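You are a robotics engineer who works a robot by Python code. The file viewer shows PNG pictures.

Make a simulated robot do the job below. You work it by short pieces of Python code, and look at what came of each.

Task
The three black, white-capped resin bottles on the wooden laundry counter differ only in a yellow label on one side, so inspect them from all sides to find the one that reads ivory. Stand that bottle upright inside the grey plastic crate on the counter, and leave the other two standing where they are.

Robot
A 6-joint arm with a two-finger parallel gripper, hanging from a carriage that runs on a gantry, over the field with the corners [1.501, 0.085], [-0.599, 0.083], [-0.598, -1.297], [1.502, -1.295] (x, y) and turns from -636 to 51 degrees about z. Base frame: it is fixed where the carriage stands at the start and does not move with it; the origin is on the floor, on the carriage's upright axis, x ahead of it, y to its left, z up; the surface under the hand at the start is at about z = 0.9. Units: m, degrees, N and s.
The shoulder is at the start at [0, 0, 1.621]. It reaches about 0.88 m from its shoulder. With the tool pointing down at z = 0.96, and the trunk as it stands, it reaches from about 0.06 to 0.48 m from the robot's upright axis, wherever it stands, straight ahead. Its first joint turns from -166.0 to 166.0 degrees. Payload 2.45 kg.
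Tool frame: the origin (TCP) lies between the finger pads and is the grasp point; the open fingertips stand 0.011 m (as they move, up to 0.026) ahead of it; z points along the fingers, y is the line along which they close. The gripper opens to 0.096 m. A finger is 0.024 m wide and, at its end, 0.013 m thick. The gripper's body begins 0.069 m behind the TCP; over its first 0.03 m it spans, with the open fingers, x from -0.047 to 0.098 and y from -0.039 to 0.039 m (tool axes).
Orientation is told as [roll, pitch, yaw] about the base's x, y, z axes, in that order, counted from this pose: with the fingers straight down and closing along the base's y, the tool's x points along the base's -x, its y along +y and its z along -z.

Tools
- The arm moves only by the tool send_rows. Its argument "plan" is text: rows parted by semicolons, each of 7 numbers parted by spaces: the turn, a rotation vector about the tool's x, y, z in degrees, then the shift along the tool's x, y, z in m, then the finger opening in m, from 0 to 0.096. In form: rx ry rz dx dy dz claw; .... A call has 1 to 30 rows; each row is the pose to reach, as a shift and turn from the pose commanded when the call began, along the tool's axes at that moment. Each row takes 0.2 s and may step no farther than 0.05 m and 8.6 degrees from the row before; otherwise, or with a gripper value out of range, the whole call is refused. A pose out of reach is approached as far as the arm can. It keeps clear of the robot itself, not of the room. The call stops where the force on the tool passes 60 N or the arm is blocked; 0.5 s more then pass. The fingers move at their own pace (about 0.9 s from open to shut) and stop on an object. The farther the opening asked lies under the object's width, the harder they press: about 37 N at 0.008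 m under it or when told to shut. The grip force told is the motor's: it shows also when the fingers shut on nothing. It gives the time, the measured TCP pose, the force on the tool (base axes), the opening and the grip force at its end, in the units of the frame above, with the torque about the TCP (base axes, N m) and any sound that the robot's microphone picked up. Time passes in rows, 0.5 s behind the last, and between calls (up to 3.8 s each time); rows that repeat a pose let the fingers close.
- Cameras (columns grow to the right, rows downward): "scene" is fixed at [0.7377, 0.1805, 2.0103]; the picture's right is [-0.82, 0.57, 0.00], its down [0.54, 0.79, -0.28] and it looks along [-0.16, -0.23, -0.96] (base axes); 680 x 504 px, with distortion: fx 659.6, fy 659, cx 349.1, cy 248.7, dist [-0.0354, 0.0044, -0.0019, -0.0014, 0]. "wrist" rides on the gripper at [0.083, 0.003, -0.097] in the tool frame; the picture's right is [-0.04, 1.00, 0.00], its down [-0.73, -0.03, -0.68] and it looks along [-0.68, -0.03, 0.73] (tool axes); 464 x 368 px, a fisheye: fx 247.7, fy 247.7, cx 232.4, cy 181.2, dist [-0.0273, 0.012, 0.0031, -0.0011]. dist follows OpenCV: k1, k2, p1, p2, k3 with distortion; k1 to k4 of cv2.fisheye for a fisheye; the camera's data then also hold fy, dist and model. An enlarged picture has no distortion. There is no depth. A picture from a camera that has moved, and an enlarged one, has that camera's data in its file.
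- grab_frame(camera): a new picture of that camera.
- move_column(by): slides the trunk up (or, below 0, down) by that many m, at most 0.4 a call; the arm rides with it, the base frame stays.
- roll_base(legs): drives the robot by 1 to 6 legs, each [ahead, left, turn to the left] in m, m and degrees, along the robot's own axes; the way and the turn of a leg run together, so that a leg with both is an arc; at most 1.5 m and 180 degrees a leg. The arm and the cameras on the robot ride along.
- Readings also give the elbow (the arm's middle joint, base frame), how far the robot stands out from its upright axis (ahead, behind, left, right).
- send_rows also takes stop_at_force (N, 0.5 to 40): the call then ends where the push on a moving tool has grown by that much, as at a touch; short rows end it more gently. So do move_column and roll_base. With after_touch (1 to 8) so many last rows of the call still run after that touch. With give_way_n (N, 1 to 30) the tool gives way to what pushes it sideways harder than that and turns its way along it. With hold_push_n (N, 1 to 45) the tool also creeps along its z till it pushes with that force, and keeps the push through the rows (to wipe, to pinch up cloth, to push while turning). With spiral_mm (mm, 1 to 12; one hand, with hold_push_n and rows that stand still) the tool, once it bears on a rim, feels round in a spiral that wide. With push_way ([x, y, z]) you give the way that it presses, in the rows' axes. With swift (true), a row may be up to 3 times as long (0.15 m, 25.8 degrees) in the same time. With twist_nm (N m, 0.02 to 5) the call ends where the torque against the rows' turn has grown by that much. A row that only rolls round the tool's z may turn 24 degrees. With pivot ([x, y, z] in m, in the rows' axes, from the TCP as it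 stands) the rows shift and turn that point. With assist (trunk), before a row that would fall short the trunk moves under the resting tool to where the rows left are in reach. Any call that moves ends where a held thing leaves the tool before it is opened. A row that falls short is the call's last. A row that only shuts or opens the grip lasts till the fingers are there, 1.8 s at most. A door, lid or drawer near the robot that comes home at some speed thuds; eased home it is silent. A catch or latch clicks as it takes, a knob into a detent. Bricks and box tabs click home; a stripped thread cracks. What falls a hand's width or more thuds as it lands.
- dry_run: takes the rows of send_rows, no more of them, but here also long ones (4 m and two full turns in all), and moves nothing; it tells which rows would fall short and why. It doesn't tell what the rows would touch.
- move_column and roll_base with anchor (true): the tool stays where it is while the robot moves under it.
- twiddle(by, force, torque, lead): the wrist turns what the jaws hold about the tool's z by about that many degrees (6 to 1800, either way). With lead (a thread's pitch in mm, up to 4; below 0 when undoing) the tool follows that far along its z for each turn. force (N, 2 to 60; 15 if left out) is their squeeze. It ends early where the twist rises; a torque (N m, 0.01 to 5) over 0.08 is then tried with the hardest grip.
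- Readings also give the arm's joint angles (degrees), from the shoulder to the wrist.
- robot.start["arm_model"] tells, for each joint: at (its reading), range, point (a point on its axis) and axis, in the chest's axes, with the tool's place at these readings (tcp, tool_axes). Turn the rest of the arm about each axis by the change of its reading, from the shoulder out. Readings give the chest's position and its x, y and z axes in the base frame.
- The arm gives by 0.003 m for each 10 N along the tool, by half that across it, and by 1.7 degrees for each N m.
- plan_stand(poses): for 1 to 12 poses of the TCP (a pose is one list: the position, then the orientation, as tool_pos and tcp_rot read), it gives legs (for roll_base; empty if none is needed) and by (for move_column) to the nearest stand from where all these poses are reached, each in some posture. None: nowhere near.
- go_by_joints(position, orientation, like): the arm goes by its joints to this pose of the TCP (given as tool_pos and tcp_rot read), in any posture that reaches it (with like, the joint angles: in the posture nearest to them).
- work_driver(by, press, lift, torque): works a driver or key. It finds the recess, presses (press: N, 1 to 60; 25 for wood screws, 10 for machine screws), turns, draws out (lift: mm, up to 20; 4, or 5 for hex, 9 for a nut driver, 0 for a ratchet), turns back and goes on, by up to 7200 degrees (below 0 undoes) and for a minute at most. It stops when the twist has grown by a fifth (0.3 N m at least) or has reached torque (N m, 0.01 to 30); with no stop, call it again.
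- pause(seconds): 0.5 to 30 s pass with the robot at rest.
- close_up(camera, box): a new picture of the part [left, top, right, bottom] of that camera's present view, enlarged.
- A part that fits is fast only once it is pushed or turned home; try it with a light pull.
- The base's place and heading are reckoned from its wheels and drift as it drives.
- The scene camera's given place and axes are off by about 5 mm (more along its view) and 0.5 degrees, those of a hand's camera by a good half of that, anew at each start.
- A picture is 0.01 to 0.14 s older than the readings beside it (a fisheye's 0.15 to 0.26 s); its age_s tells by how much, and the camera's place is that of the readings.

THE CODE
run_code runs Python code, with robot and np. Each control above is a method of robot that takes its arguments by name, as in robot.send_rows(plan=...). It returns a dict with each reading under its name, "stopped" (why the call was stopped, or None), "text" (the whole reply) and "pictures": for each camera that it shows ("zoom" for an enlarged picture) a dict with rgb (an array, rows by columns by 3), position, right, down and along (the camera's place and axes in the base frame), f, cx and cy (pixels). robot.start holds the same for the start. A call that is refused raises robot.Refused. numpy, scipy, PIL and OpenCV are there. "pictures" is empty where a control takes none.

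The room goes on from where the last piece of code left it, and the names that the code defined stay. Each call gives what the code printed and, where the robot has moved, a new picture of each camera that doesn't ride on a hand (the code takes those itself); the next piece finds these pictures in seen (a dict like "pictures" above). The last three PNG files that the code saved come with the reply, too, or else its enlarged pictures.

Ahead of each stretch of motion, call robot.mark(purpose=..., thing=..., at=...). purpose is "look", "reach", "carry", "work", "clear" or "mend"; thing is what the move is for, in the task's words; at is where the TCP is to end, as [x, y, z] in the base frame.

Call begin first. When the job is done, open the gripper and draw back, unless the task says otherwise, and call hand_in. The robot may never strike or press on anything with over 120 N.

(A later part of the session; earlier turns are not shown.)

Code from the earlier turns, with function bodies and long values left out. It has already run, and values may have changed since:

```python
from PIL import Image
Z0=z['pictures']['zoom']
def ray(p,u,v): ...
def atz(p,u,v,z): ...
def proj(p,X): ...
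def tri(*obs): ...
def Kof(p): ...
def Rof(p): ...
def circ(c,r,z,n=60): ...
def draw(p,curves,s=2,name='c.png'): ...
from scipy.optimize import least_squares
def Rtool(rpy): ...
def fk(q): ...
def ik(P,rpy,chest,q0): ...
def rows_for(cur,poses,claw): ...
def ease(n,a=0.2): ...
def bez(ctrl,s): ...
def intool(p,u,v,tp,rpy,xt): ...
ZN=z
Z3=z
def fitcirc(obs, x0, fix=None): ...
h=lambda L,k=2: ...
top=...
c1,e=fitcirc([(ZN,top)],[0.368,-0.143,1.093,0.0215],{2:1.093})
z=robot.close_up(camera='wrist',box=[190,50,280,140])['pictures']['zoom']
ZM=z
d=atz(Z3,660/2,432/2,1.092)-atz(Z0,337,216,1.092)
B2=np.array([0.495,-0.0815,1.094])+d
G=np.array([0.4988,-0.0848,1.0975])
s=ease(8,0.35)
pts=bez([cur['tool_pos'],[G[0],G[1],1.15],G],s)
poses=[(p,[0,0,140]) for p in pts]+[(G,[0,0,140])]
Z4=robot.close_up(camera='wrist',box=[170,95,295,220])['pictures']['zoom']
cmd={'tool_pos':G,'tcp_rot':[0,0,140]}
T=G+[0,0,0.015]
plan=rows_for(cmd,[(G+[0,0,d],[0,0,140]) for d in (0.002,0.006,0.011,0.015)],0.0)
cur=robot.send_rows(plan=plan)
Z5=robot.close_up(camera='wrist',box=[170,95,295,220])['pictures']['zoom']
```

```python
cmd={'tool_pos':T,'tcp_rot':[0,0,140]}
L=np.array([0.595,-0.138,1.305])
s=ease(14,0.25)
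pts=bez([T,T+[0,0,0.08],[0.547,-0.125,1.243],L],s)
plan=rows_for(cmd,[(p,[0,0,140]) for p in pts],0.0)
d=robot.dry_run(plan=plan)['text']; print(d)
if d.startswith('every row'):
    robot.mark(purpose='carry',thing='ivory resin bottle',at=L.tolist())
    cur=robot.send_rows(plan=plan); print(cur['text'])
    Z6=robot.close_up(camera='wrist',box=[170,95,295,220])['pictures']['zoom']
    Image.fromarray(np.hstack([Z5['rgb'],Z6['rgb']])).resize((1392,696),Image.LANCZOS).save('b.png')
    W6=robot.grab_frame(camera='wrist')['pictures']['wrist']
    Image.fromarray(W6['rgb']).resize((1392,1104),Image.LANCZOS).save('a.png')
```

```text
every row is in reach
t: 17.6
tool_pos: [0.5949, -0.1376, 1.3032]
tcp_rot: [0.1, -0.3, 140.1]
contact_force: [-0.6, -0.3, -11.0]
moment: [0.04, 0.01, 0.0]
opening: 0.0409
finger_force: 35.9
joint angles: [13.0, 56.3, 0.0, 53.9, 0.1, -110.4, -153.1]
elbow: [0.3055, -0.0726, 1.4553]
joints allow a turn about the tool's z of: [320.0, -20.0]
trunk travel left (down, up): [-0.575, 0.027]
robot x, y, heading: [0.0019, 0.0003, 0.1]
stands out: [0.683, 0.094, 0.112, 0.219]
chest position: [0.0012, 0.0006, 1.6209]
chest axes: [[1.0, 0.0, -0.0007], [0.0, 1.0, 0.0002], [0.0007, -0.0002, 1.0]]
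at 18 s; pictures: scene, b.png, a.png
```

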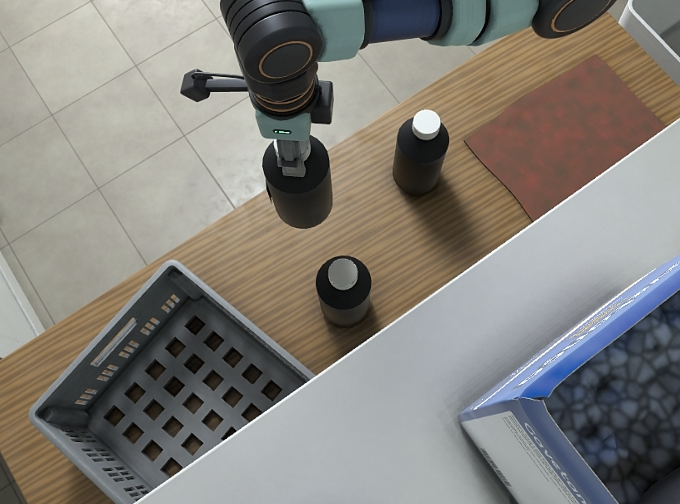

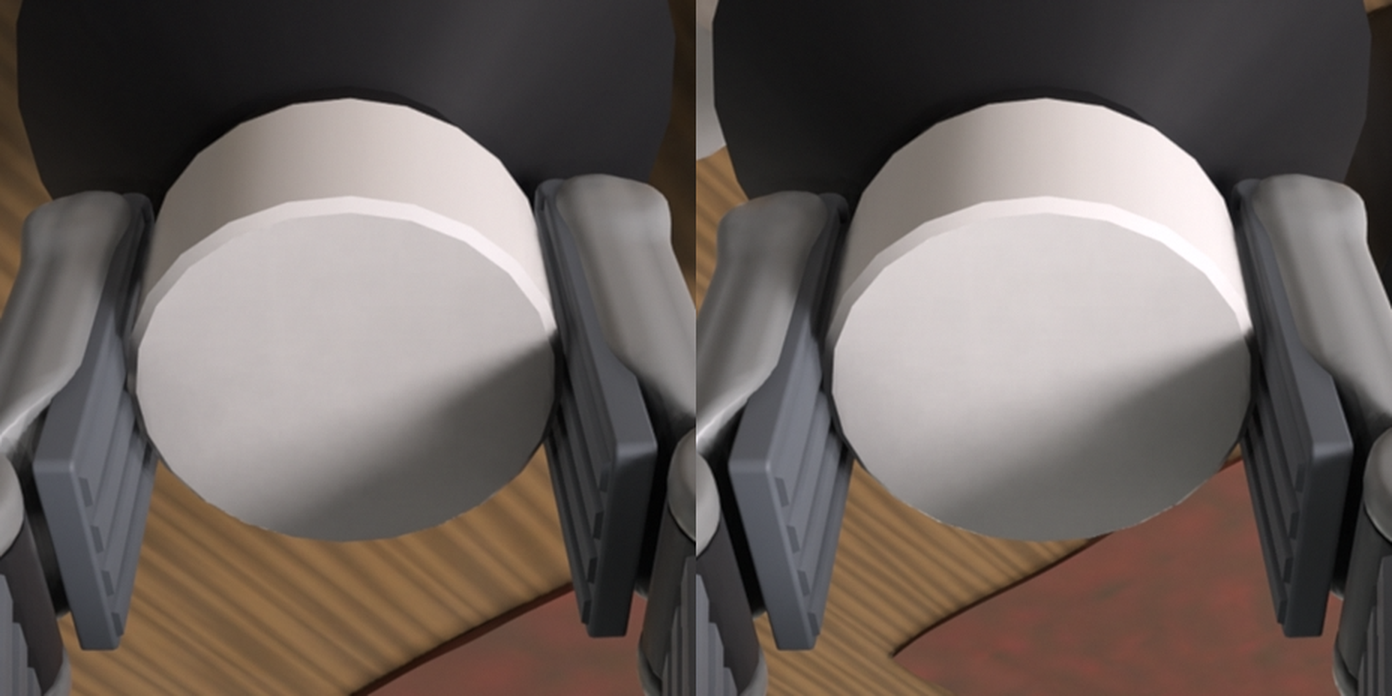

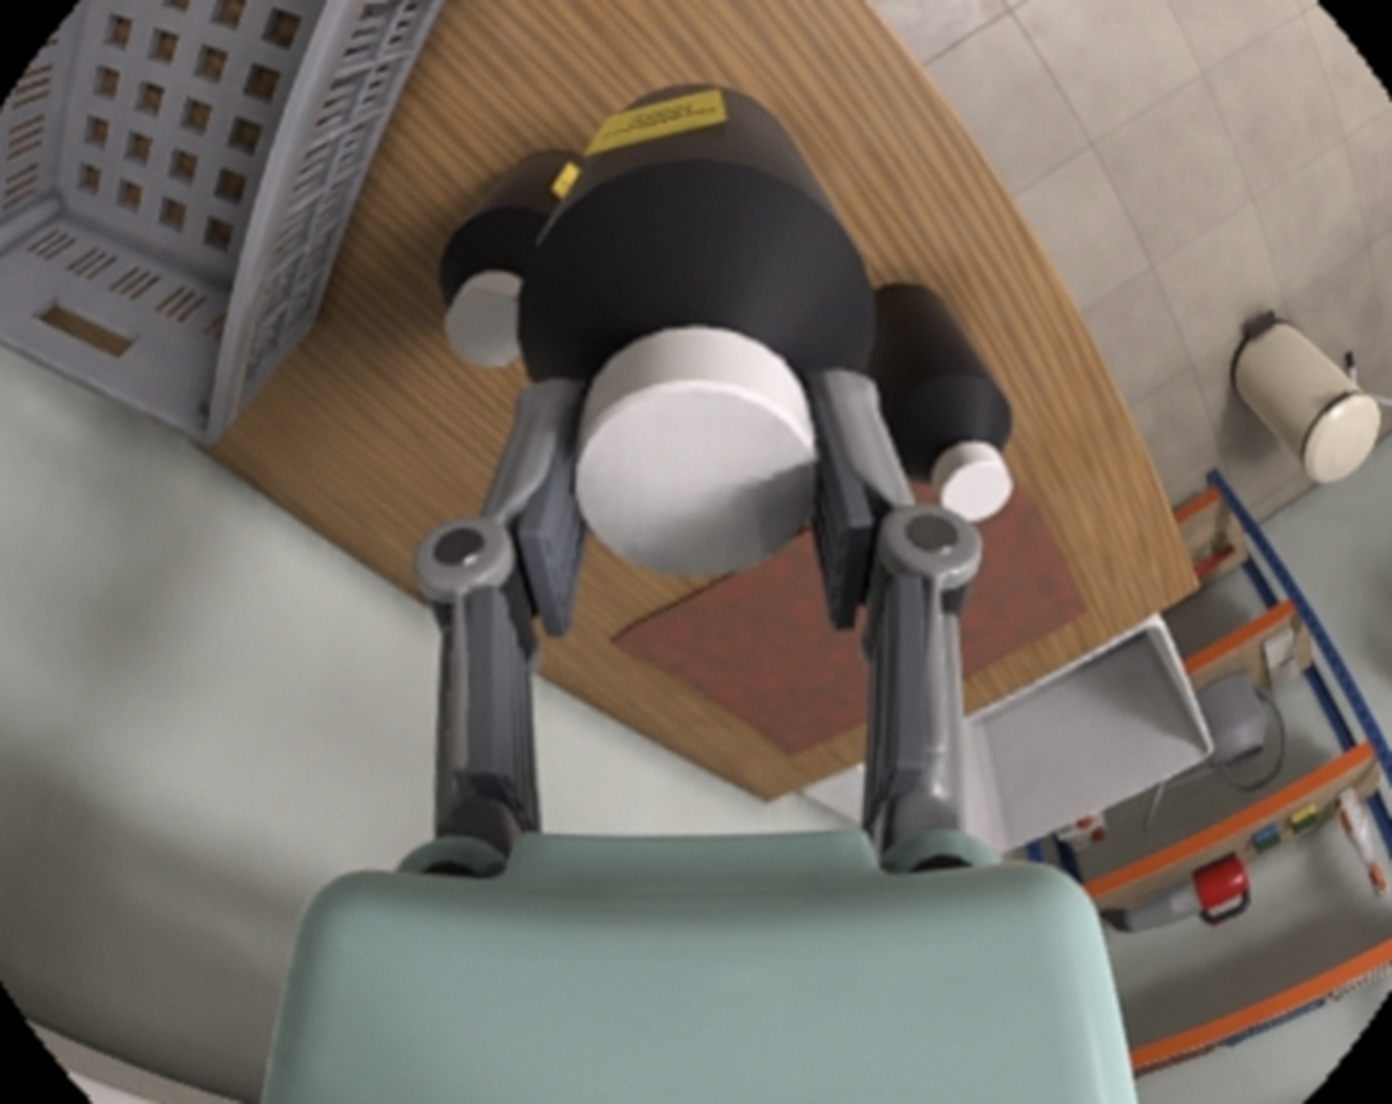

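```python
robot.mark(purpose='carry',thing='ivory resin bottle',at=[0.945,-0.05,1.303])
cur=robot.roll_base(legs=[[0.332,-0.08,12]]); print(cur['text'])
Z7=robot.close_up(camera='wrist',box=[170,95,295,220])['pictures']['zoom']
Image.fromarray(np.hstack([Z6['rgb'],Z7['rgb']])).resize((1392,696),Image.LANCZOS).save('b.png')
W7=robot.grab_frame(camera='wrist')['pictures']['wrist']
rim=np.array([[0.808,-0.19,1.06],[1.09,-0.105,1.06],[0.997,0.282,1.06],[0.706,0.196,1.06],[0.808,-0.19,1.06]])
rimc=np.vstack([np.linspace(a,b,20) for a,b in zip(rim[:-1],rim[1:])])
draw(W7,[rimc,circ([0.90,-0.035],.042,.906)],3,'a.png')
```

```text
t: 19.9
tool_pos: [0.9457, -0.0521, 1.304]
tcp_rot: [0.1, -0.4, 152.3]
contact_force: [0.2, 0.3, -11.6]
moment: [0.01, 0.02, -0.01]
opening: 0.0409
finger_force: 36.3
joint angles: [13.0, 56.4, 0.0, 53.7, 0.1, -110.4, -153.0]
elbow: [0.6498, -0.0503, 1.4542]
trunk travel left (down, up): [-0.575, 0.027]
robot x, y, heading: [0.3334, -0.0451, 12.0]
stands out: [0.684, 0.094, 0.112, 0.219]
chest position: [0.3355, -0.0434, 1.6212]
chest axes: [[0.9773, 0.212, -0.0007], [-0.212, 0.9773, 0.0002], [0.0008, 0.0, 1.0]]
at 20 s; pictures: scene, b.png, a.png
```

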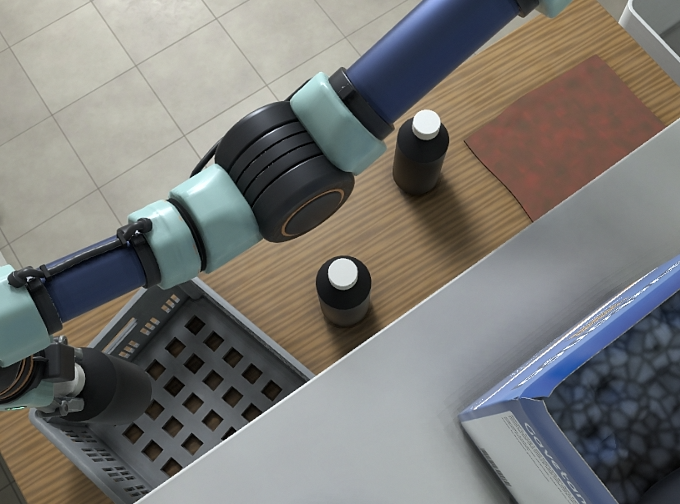

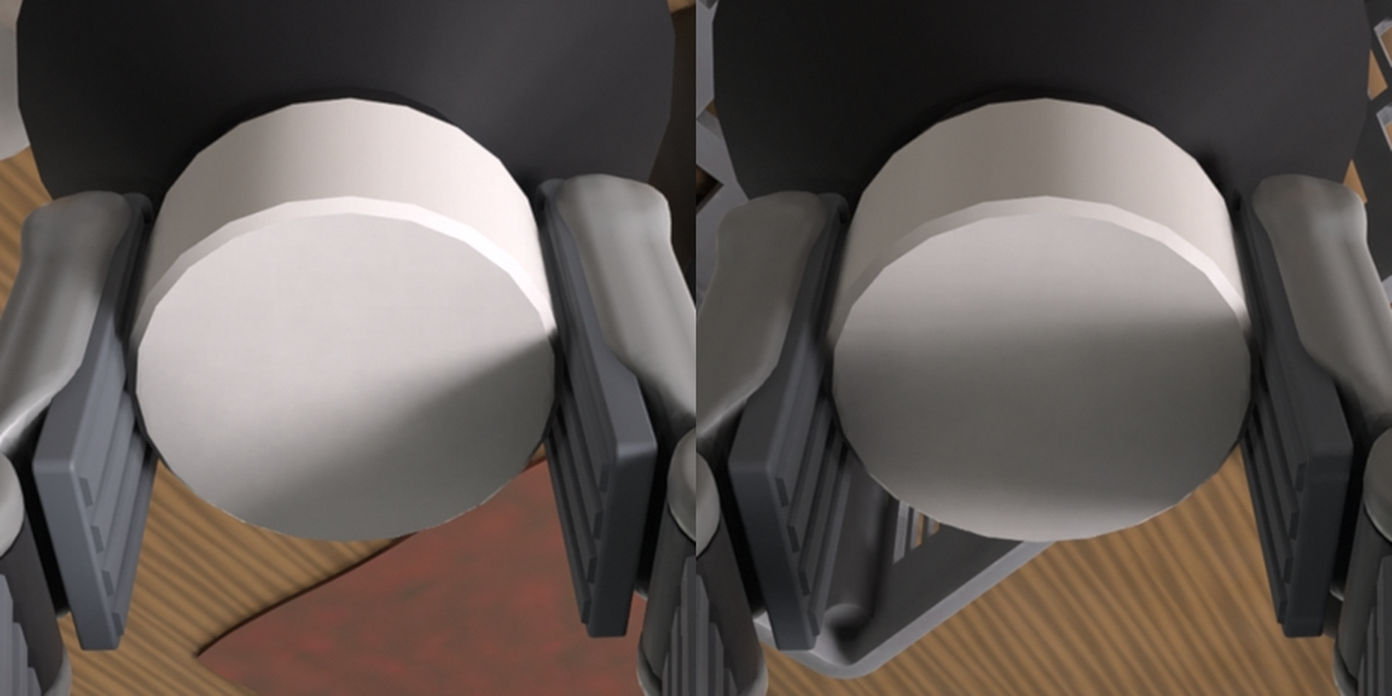

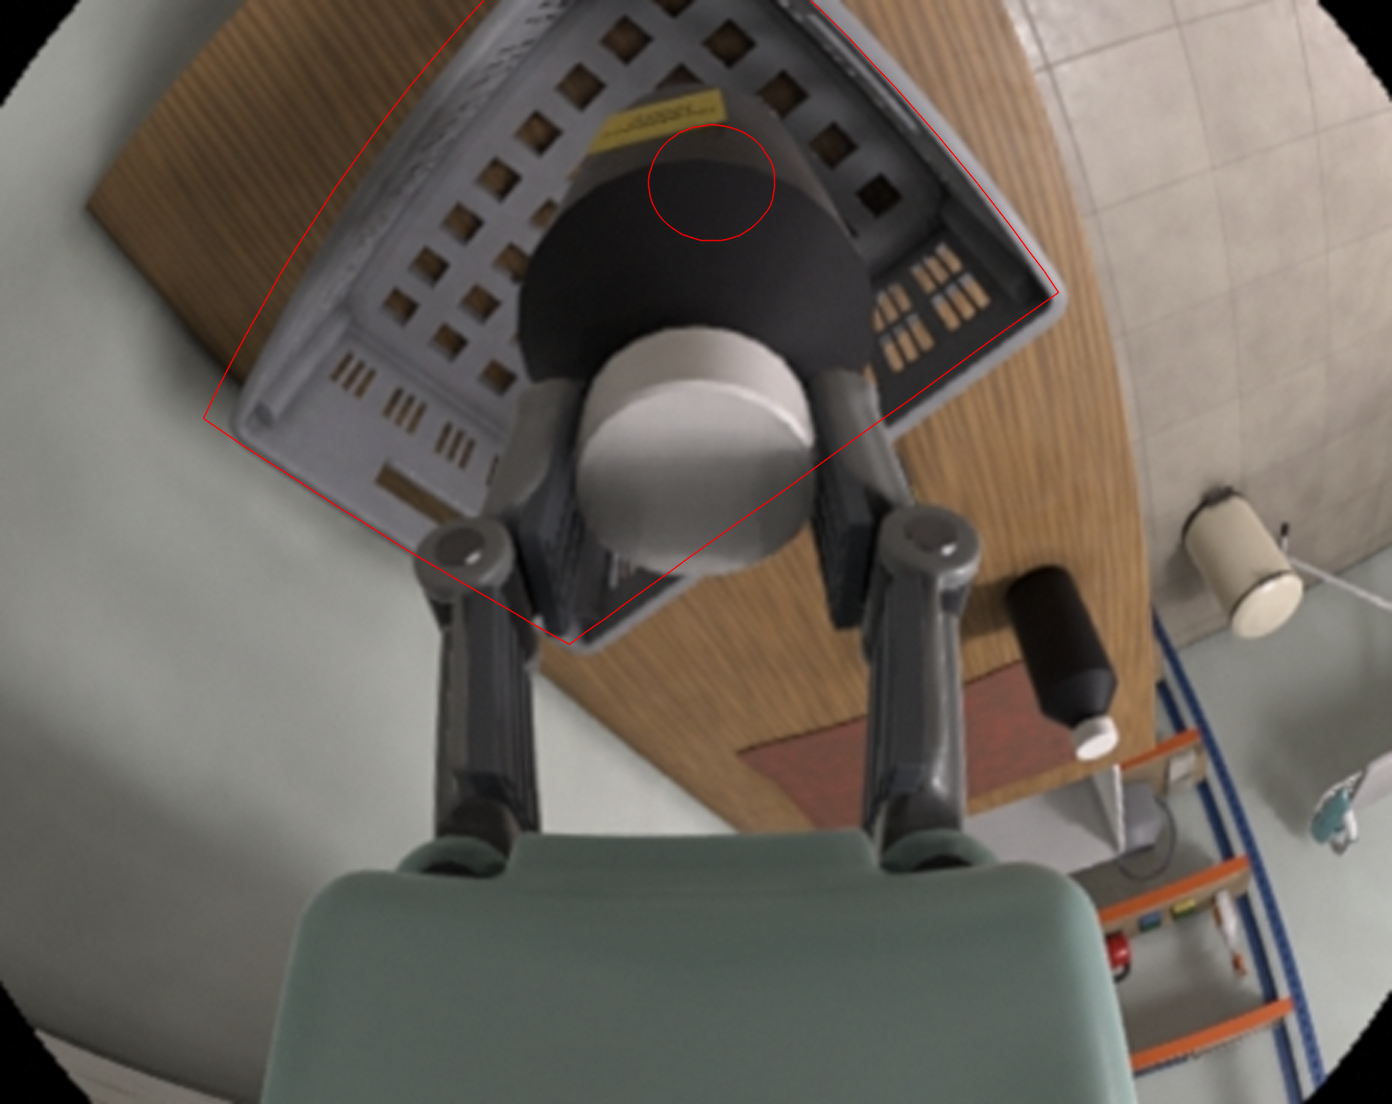

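```python
p0=np.array([0.9457,-0.0521,1.305]); yaw=152.2
cmd={'tool_pos':p0,'tcp_rot':[0,0,yaw]}
D=np.array([0.897,-0.025,1.122])
s=ease(12,0.3)
pts=bez([p0,[0.915,-0.028,1.24],D+[0,0,0.05],D],s)
plan=rows_for(cmd,[(p,[0,0,yaw]) for p in pts],0.0)
d=robot.dry_run(plan=rows_for(cmd,[(p,[0,0,yaw]) for p in pts+[D-[0,0,0.028]]],0.0))['text']; print(d)
if d.startswith('every row'):
    robot.mark(purpose='carry',thing='ivory resin bottle',at=[0.897,-0.025,1.104])
    cur=robot.send_rows(plan=plan); print(cur['text'])
    if cur['stopped'] is None and cur['contact_force'][2]<-8:
        cmd={'tool_pos':D,'tcp_rot':[0,0,yaw]}
        cur=robot.send_rows(plan=rows_for(cmd,[(D-[0,0,0.003*(i+1)],[0,0,yaw]) for i in range(9)],0.0),stop_at_force=7); print(cur['text'])
    W8=robot.grab_frame(camera='wrist')['pictures']['wrist']
    Image.fromarray(W8['rgb']).resize((1392,1104),Image.LANCZOS).save('a.png')
```

```text
every row is in reach
t: 22.8
tool_pos: [0.8967, -0.0249, 1.1204]
tcp_rot: [0.1, -0.3, 152.4]
contact_force: [0.0, 0.0, -11.0]
moment: [0.03, 0.05, -0.01]
opening: 0.0409
finger_force: 36.1
joint angles: [10.3, 40.8, 0.0, 49.5, 0.1, -90.5, -150.3]
elbow: [0.5984, -0.0346, 1.3745]
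joints allow a turn about the tool's z of: [320.0, -20.0]
trunk travel left (down, up): [-0.575, 0.027]
robot x, y, heading: [0.3371, -0.0451, 12.3]
stands out: [0.64, 0.094, 0.112, 0.181]
chest position: [0.3358, -0.0435, 1.6211]
chest axes: [[0.9772, 0.2121, -0.0007], [-0.2121, 0.9772, 0.0002], [0.0007, 0.0, 1.0]]
t: 24.5
tool_pos: [0.8947, -0.0251, 1.1089]
tcp_rot: [0.1, -0.3, 152.4]
contact_force: [-0.2, -0.5, -9.0]
moment: [0.02, 0.04, 0.03]
opening: 0.0409
finger_force: 35.9
joint angles: [10.3, 40.8, 0.0, 47.5, 0.1, -88.6, -150.3]
elbow: [0.5984, -0.0346, 1.3745]
joints allow a turn about the tool's z of: [320.0, -20.0]
trunk travel left (down, up): [-0.575, 0.027]
robot x, y, heading: [0.3371, -0.0451, 12.4]
stands out: [0.639, 0.094, 0.112, 0.181]
chest position: [0.3359, -0.0435, 1.621]
chest axes: [[0.9772, 0.2122, -0.0006], [-0.2122, 0.9772, 0.0001], [0.0006, 0.0, 1.0]]
stopped in row 6: the force on the tool changed by as much as was asked; the commanded pose now lies on the row's line, as far along as the tool got
at 25 s; pictures: scene, a.png
```

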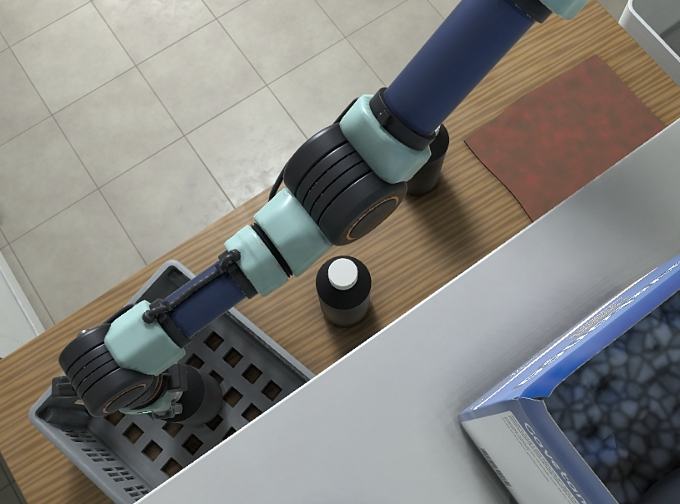

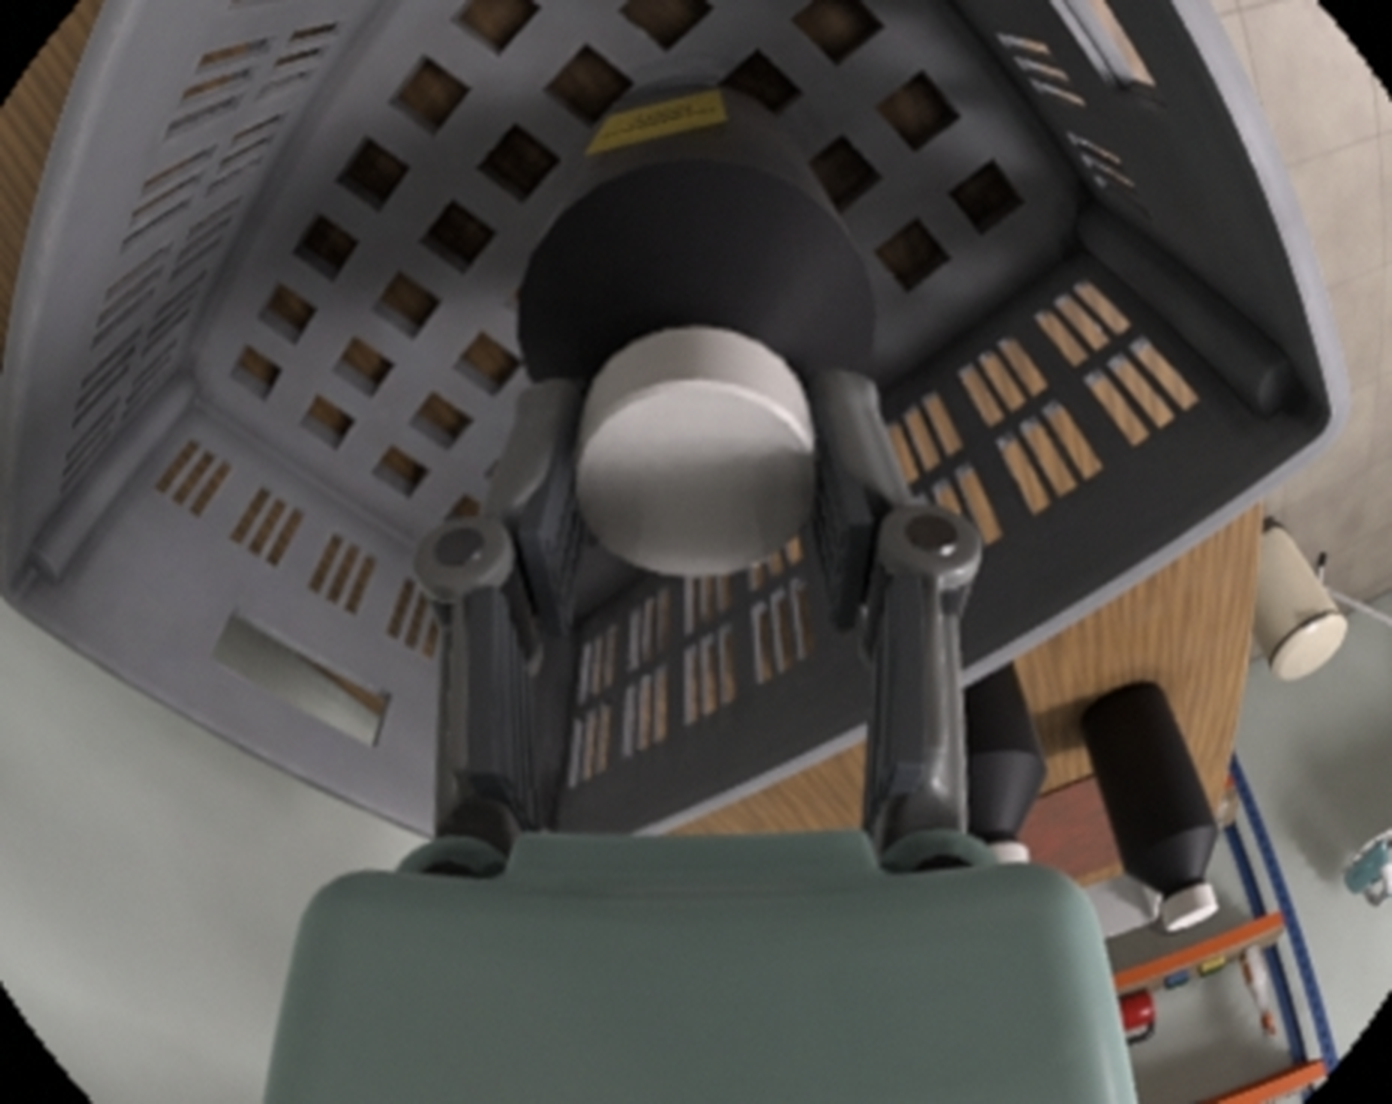

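```python
p0=np.array(cur['tool_pos']); cmd={'tool_pos':p0,'tcp_rot':[0,0,yaw]}
Q=p0-[0,0,0.0025]
cur=robot.send_rows(plan=rows_for(cmd,[(p0-[0,0,0.0013],[0,0,yaw]),(Q,[0,0,yaw])],0.0)); print(cur['tool_pos'],cur['contact_force'])
if cur['contact_force'][2]>-6:
    cmd={'tool_pos':Q,'tcp_rot':[0,0,yaw]}
    U=Q+[0.0,-0.02,0.125]
    s=ease(7,0.3); pts=bez([Q,Q+[0,0,0.08],U],s)
    plan=rows_for(cmd,[(Q,[0,0,yaw])]+[(p,[0,0,yaw]) for p in pts],[0.07]+[0.08,0.096,0.096,0.096,0.096,0.096,0.096])
    d=robot.dry_run(plan=plan)['text']; print(d)
    robot.mark(purpose='clear',thing='ivory resin bottle',at=U.tolist())
    cur=robot.send_rows(plan=plan); print(cur['text'])
W9=robot.grab_frame(camera='wrist')['pictures']['wrist']
draw(W9,[circ(p0,.021,1.104),circ(p0,.042,1.047),circ(p0,.042,.911)],3,'a.png')
```

```text
[0.897, -0.023, 1.109] [0.8, 0.6, -4.5]
every row is in reach
t: 29.2
tool_pos: [0.8946, -0.0442, 1.2343]
tcp_rot: [0.0, -0.2, 152.4]
contact_force: [0.1, -0.1, 0.3]
moment: [0.01, -0.04, -0.02]
opening: 0.0956
finger_force: 0.0
joint angles: [12.3, 41.7, 0.0, 69.3, 0.1, -111.1, -152.4]
elbow: [0.5981, -0.0439, 1.3824]
joints allow a turn about the tool's z of: [320.0, -20.0]
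trunk travel left (down, up): [-0.575, 0.027]
robot x, y, heading: [0.3371, -0.0451, 12.3]
stands out: [0.634, 0.094, 0.112, 0.201]
chest position: [0.3362, -0.0435, 1.6211]
chest axes: [[0.9772, 0.2121, -0.0001], [-0.2121, 0.9772, 0.0], [0.0001, 0.0, 1.0]]
at 29 s; pictures: scene, a.png
```

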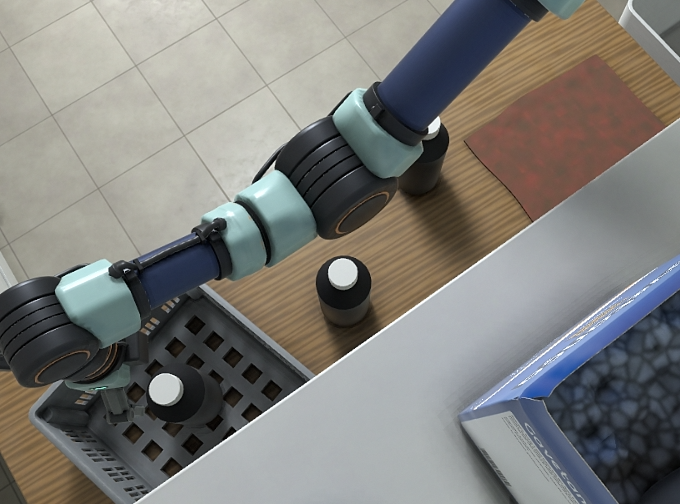

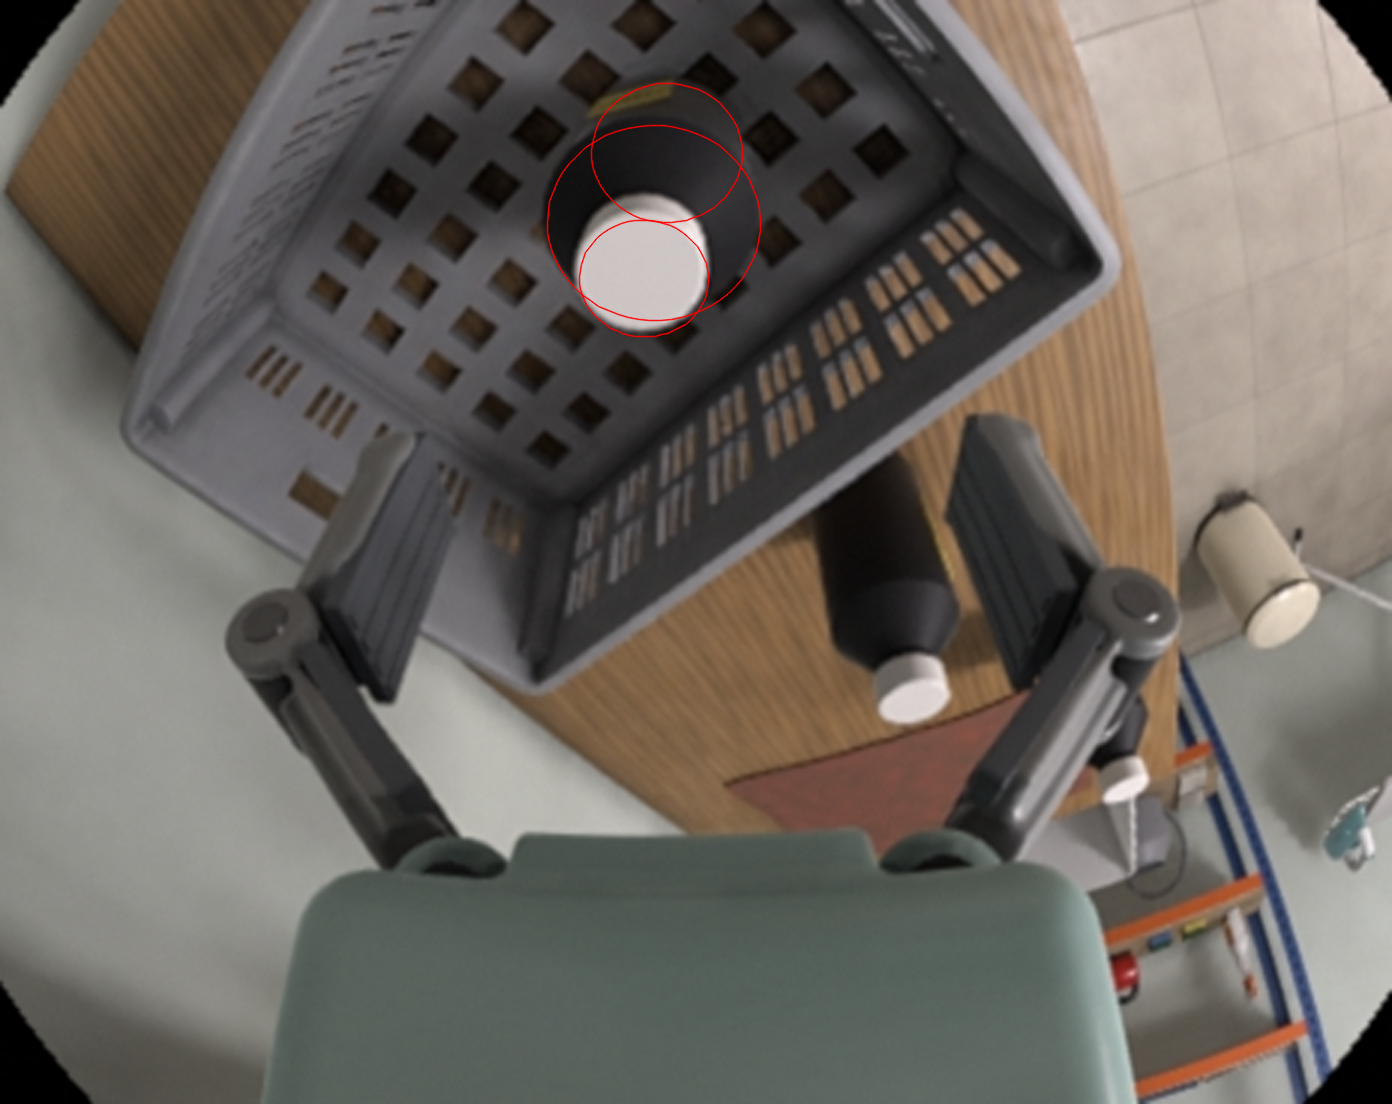

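Request:
hand_in()

```text
Handed in.
```

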